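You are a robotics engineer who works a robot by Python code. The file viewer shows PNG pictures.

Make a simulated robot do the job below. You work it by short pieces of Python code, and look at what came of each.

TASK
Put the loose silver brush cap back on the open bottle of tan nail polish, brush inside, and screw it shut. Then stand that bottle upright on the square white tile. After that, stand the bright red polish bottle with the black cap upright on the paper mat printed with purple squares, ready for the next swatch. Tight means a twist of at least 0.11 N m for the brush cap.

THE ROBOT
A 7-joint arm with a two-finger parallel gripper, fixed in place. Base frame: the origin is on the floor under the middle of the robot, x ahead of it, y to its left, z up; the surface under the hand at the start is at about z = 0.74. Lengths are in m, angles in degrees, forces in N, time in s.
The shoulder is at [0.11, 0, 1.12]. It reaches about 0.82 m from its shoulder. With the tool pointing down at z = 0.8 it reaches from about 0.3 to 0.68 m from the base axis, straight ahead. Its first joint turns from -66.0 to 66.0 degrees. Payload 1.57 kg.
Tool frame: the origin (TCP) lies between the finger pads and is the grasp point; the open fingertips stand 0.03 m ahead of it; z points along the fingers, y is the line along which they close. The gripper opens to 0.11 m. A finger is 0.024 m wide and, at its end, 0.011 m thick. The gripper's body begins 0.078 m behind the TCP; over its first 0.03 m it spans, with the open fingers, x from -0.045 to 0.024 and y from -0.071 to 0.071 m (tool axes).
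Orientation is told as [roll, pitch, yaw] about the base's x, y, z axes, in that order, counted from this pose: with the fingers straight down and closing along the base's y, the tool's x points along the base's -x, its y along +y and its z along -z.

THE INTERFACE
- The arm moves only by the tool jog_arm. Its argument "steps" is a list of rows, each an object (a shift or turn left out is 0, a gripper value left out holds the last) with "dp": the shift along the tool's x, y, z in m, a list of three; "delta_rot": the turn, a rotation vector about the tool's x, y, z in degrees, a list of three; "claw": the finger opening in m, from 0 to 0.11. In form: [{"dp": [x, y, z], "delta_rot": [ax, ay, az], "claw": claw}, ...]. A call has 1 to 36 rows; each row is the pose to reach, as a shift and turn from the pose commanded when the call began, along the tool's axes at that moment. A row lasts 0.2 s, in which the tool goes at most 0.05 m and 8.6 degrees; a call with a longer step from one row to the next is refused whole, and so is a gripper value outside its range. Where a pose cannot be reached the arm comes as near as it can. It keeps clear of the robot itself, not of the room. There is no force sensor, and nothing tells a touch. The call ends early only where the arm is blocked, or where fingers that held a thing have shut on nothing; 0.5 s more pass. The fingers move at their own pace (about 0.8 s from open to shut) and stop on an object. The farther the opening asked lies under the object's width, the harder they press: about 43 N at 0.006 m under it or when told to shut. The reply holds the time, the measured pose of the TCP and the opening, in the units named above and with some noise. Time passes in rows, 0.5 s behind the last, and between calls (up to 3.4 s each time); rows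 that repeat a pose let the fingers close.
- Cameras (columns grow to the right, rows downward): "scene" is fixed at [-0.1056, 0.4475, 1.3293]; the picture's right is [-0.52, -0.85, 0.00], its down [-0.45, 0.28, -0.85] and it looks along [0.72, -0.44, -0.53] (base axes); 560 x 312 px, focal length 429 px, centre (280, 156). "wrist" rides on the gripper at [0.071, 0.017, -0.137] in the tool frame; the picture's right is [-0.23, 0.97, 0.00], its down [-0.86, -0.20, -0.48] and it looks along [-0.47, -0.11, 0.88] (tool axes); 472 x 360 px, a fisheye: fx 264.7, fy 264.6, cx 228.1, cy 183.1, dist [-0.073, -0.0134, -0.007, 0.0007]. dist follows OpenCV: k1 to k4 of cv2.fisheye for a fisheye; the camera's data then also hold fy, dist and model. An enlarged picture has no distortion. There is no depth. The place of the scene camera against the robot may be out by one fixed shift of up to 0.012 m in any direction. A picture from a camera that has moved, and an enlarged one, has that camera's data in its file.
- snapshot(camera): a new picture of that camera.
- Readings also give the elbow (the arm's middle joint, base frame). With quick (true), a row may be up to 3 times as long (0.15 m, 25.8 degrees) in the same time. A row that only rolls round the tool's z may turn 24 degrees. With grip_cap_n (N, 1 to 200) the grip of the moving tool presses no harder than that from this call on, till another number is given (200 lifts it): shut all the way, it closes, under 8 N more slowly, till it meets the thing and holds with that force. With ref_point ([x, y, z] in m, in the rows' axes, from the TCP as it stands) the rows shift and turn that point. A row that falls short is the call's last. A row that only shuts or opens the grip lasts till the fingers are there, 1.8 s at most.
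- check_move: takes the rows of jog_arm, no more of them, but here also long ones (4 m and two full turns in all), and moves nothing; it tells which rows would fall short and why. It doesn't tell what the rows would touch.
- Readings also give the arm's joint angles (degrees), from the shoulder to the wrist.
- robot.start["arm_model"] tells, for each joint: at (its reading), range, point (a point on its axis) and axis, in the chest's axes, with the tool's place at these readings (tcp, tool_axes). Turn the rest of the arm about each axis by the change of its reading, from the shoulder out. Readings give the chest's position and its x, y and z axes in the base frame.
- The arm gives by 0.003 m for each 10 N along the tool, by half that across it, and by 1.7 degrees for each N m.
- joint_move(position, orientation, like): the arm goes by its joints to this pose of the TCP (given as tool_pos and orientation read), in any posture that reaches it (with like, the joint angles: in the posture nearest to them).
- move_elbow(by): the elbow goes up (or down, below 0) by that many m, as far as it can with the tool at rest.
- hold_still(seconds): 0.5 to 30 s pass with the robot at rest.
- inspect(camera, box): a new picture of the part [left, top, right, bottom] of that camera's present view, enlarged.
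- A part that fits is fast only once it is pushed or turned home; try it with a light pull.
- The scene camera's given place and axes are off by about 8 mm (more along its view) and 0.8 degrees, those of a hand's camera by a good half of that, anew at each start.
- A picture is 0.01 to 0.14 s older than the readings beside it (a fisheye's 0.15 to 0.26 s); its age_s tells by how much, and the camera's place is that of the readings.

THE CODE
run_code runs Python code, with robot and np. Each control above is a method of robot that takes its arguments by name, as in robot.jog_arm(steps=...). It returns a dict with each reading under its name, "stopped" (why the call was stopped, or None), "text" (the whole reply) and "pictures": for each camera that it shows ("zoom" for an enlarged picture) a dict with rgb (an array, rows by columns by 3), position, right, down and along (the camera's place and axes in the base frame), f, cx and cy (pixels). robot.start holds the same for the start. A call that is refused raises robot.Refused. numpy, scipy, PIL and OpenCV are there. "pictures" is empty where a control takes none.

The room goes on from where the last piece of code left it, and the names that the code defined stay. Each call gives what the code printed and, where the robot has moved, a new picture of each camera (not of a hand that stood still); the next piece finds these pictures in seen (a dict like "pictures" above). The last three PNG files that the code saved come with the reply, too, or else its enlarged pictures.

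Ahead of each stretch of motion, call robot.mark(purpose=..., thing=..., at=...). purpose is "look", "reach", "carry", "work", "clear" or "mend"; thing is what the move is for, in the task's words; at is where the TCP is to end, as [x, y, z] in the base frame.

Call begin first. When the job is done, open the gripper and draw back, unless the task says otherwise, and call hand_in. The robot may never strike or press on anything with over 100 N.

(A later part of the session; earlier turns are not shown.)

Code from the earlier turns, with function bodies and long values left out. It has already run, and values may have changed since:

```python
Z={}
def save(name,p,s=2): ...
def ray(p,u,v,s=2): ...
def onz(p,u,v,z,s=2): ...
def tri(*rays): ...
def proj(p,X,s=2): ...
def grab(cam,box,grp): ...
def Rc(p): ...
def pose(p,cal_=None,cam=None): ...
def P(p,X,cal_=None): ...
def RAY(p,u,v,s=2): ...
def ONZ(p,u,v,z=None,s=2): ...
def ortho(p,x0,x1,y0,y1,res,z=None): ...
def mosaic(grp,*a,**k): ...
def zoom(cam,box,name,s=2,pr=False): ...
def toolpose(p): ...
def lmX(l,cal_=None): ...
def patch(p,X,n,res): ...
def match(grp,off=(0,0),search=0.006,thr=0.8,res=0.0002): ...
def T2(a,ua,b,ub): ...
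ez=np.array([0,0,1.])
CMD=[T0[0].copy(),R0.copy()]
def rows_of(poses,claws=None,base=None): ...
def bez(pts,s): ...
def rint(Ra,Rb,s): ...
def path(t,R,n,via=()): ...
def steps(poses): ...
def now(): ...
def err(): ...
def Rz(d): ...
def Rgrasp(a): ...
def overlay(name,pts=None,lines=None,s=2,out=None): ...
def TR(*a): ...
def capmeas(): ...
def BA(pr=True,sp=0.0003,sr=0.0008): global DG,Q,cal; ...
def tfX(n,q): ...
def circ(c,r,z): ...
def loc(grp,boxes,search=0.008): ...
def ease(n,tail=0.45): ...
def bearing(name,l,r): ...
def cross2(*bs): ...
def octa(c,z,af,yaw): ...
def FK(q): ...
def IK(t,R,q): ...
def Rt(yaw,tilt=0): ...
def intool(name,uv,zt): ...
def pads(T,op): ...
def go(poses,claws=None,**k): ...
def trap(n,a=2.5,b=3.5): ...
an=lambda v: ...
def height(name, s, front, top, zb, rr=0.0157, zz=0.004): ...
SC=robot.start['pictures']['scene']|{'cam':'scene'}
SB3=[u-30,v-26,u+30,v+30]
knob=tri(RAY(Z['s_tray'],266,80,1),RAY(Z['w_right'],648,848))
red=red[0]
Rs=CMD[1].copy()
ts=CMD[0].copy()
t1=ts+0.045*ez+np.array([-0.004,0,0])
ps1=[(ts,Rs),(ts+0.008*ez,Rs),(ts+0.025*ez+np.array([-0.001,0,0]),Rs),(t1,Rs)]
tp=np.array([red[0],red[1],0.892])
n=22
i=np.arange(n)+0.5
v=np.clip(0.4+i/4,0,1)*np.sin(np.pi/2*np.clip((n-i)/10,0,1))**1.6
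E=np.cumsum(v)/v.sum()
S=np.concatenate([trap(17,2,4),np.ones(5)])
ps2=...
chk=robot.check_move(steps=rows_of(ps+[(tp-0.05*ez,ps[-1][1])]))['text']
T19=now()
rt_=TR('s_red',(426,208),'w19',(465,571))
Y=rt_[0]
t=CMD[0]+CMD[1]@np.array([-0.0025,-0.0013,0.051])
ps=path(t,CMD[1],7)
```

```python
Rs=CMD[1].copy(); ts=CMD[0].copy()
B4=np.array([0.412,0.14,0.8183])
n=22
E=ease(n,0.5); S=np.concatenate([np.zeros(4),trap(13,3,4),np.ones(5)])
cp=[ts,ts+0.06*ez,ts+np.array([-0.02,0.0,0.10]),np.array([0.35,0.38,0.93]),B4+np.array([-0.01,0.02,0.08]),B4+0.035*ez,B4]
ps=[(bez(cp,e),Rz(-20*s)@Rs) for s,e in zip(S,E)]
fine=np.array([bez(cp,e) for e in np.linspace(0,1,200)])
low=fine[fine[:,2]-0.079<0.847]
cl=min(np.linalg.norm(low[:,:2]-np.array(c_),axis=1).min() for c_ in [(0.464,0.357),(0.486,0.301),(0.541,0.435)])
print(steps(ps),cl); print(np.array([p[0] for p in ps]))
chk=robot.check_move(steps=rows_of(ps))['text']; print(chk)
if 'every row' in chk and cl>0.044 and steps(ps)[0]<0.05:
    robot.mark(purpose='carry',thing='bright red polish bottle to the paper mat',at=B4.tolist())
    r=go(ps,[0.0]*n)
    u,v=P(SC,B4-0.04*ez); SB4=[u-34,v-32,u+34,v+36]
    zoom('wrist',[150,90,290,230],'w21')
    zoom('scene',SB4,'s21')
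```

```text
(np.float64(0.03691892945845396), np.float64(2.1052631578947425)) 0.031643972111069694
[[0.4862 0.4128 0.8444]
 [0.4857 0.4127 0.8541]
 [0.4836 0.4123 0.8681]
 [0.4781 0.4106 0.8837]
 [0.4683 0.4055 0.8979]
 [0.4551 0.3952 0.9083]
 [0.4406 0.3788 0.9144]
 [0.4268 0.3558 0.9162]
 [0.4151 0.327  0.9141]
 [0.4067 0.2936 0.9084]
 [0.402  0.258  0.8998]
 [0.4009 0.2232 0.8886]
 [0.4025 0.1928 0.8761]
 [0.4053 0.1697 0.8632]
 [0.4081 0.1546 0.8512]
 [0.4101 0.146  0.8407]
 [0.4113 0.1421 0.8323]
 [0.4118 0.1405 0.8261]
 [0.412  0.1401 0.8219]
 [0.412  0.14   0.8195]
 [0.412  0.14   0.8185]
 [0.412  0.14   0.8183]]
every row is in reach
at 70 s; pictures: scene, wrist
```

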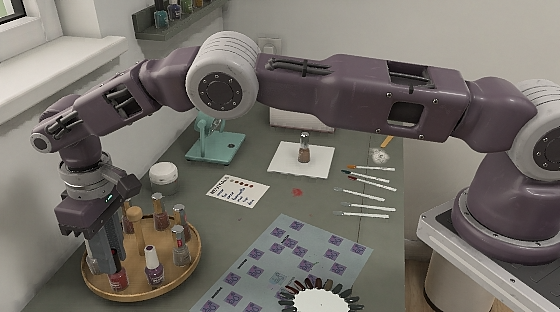

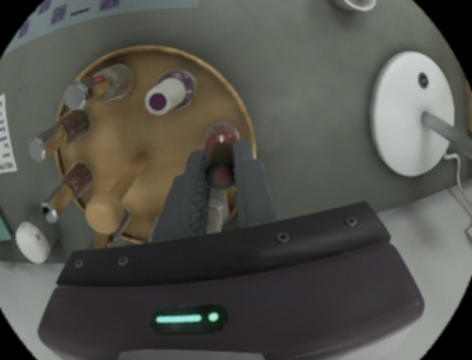

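```python
cup=ONZ(Z['w_right'],718,447,0.74); print('cup',cup)
cp=[ts,ts+0.07*ez,ts+np.array([-0.02,0.015,0.12]),np.array([0.34,0.40,0.95]),B4+np.array([-0.01,0.03,0.10]),B4+0.035*ez,B4]
ps=[(bez(cp,e),Rz(-20*s)@Rs) for s,e in zip(S,E)]
fine=np.array([bez(cp,e) for e in np.linspace(0,1,200)])
low=fine[fine[:,2]-0.079<0.847]
cl=min(np.linalg.norm(low[:,:2]-np.array(c_),axis=1).min() for c_ in [(0.464,0.357),(0.486,0.301),(0.541,0.435)])
cc_=np.linalg.norm(fine[:,:2]-cup[:2],axis=1).min()
print(steps(ps),cl,cc_,fine[:,2].max())
chk=robot.check_move(steps=rows_of(ps))['text']; print(chk)
if 'every row' in chk and cl>0.040 and cc_>0.11 and steps(ps)[0]<0.05:
    robot.mark(purpose='carry',thing='bright red polish bottle to the paper mat',at=B4.tolist())
    r=go(ps,[0.0]*n)
    u,v=P(SC,B4-0.04*ez); SB4=[u-34,v-32,u+34,v+36]
    zoom('wrist',[150,90,290,230],'w21')
    zoom('scene',SB4,'s21')
```

```text
cup [0.2963 0.436  0.74  ]
(np.float64(0.03905929429550569), np.float64(2.1052631578947425)) 0.04465407675535998 0.14493288333634263 0.9326357038136625
every row is in reach
t: 74.8
tool_pos: [0.4132, 0.1391, 0.82]
orientation: [-0.1, 0.1, 24.8]
opening: 0.0192
joint angles: [-33.4, 53.7, -0.8, 121.2, 6.0, 5.1, 2.1]
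elbow: [0.3543, 0.1582, 1.2986]
joints allow a turn about the tool's z of: [230.0, -260.0]
 | stopped: None
cmd [0.412  0.14   0.8183] err mm [-0.1392  0.3455  3.0986] deg [ 0.0168  0.0045 -0.1549]
at 75 s; pictures: scene, wrist, w21.png, s21.png
```

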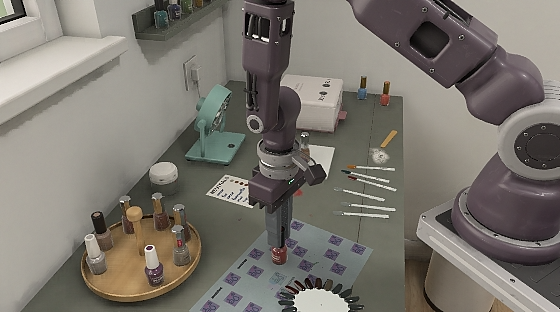

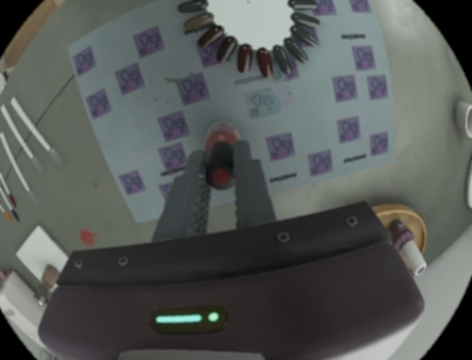

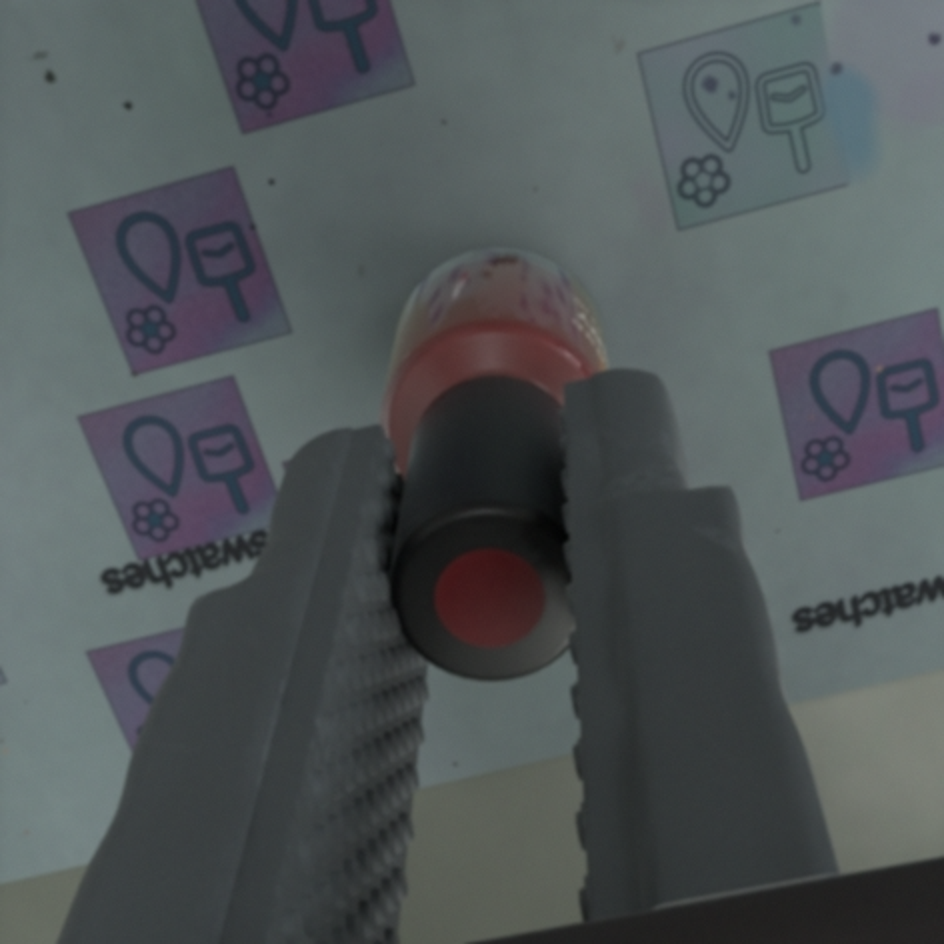

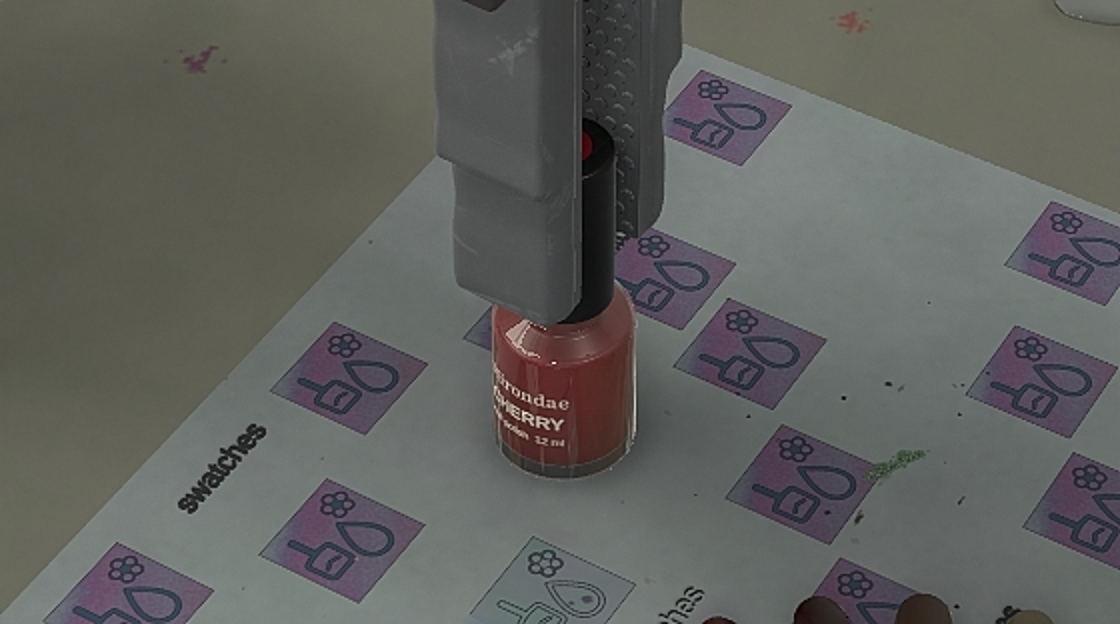

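```python
f_=ONZ(Z['s21'],567,478); h_=f_[:2]-pose(Z['s21'])[0][:2]; h_/=np.linalg.norm(h_); bc=f_[:2]+0.0148*h_; print(bc)
if np.linalg.norm(bc-B4[:2])<0.003:
    Rs=CMD[1].copy(); ts=CMD[0].copy(); te=ts+np.array([-0.01,0,0.14])
    robot.mark(purpose='clear',thing='bright red polish bottle on the mat',at=te.tolist())
    ps=[(ts,Rs)]+path(te,Rs,8,via=[ts+0.09*ez])
    r=go(ps,[0.06]*len(ps))
    zoom('scene',[180,110,400,312],'f_all')
    zoom('scene',[70,180,210,310],'f_tray')
    zoom('scene',SB4,'f_red')
```

```text
[0.4133 0.1376]
t: 77.7
tool_pos: [0.4002, 0.1411, 0.9568]
orientation: [-0.2, 0.1, 25.0]
opening: 0.06
joint angles: [-37.1, 29.5, -3.9, 123.7, 4.1, 26.9, 5.0]
elbow: [0.262, 0.1104, 1.396]
joints allow a turn about the tool's z of: [210.0, -250.0]
 | stopped: None
cmd [0.402  0.14   0.9583] err mm [-2.0108  0.8668 -1.4006] deg [-0.0779 -0.0952 -0.1165]
at 78 s; pictures: scene, wrist, f_all.png, f_tray.png, f_red.png
```

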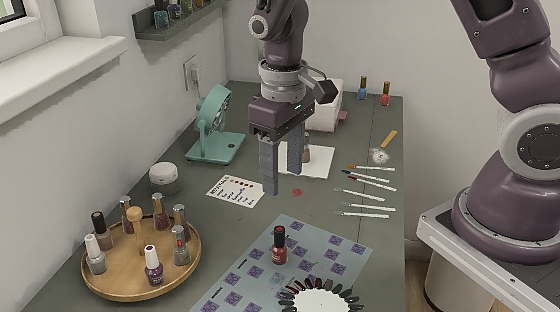

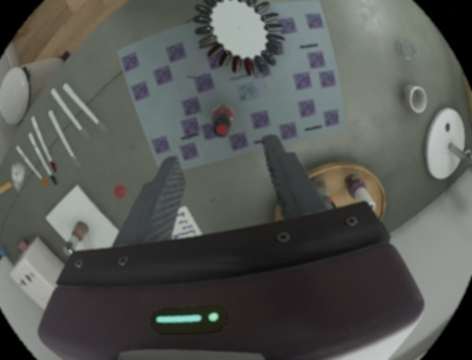

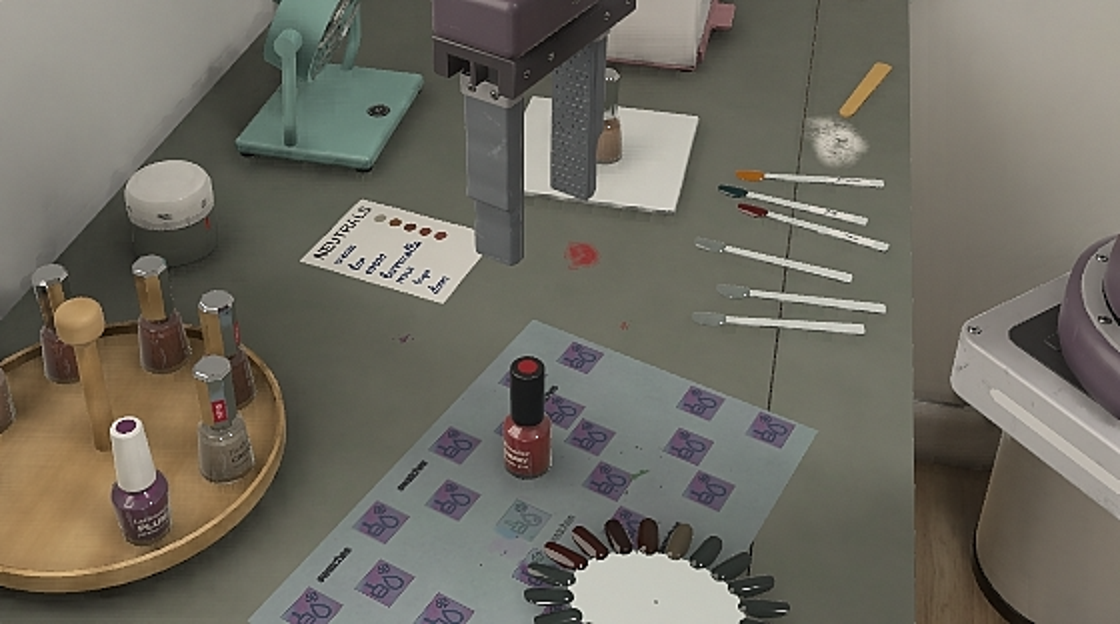

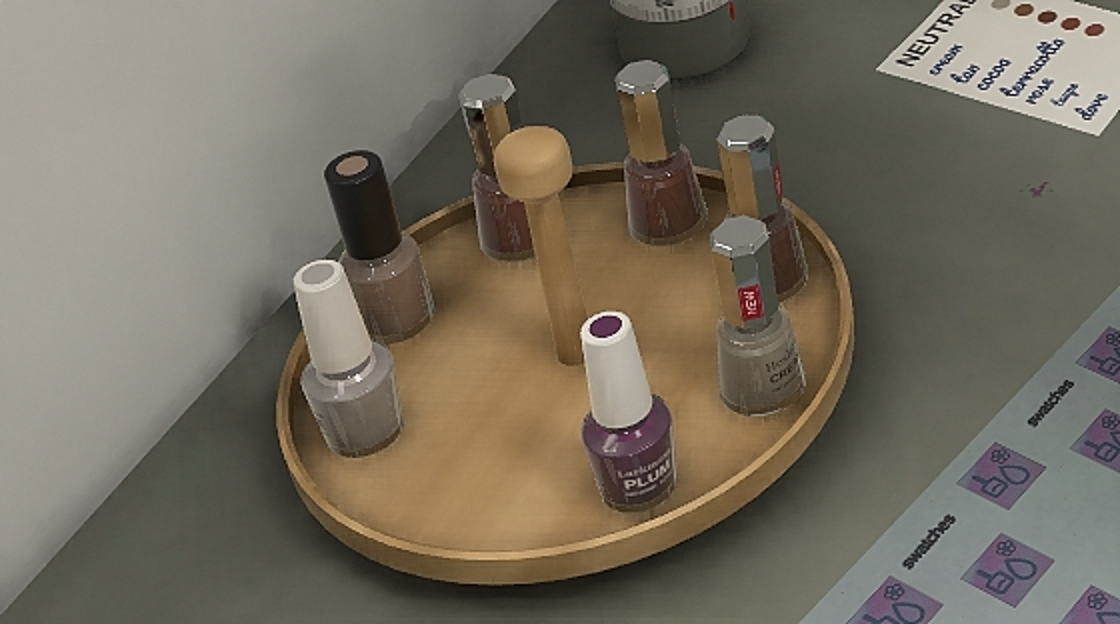

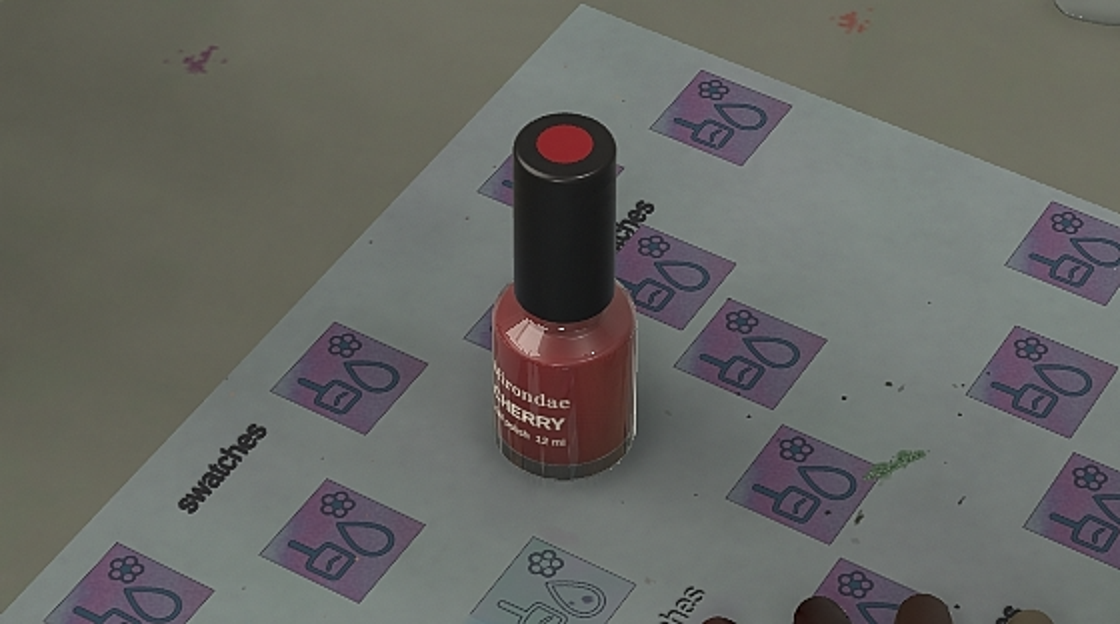

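Request:
hand_in()

```text
Handed in.
```

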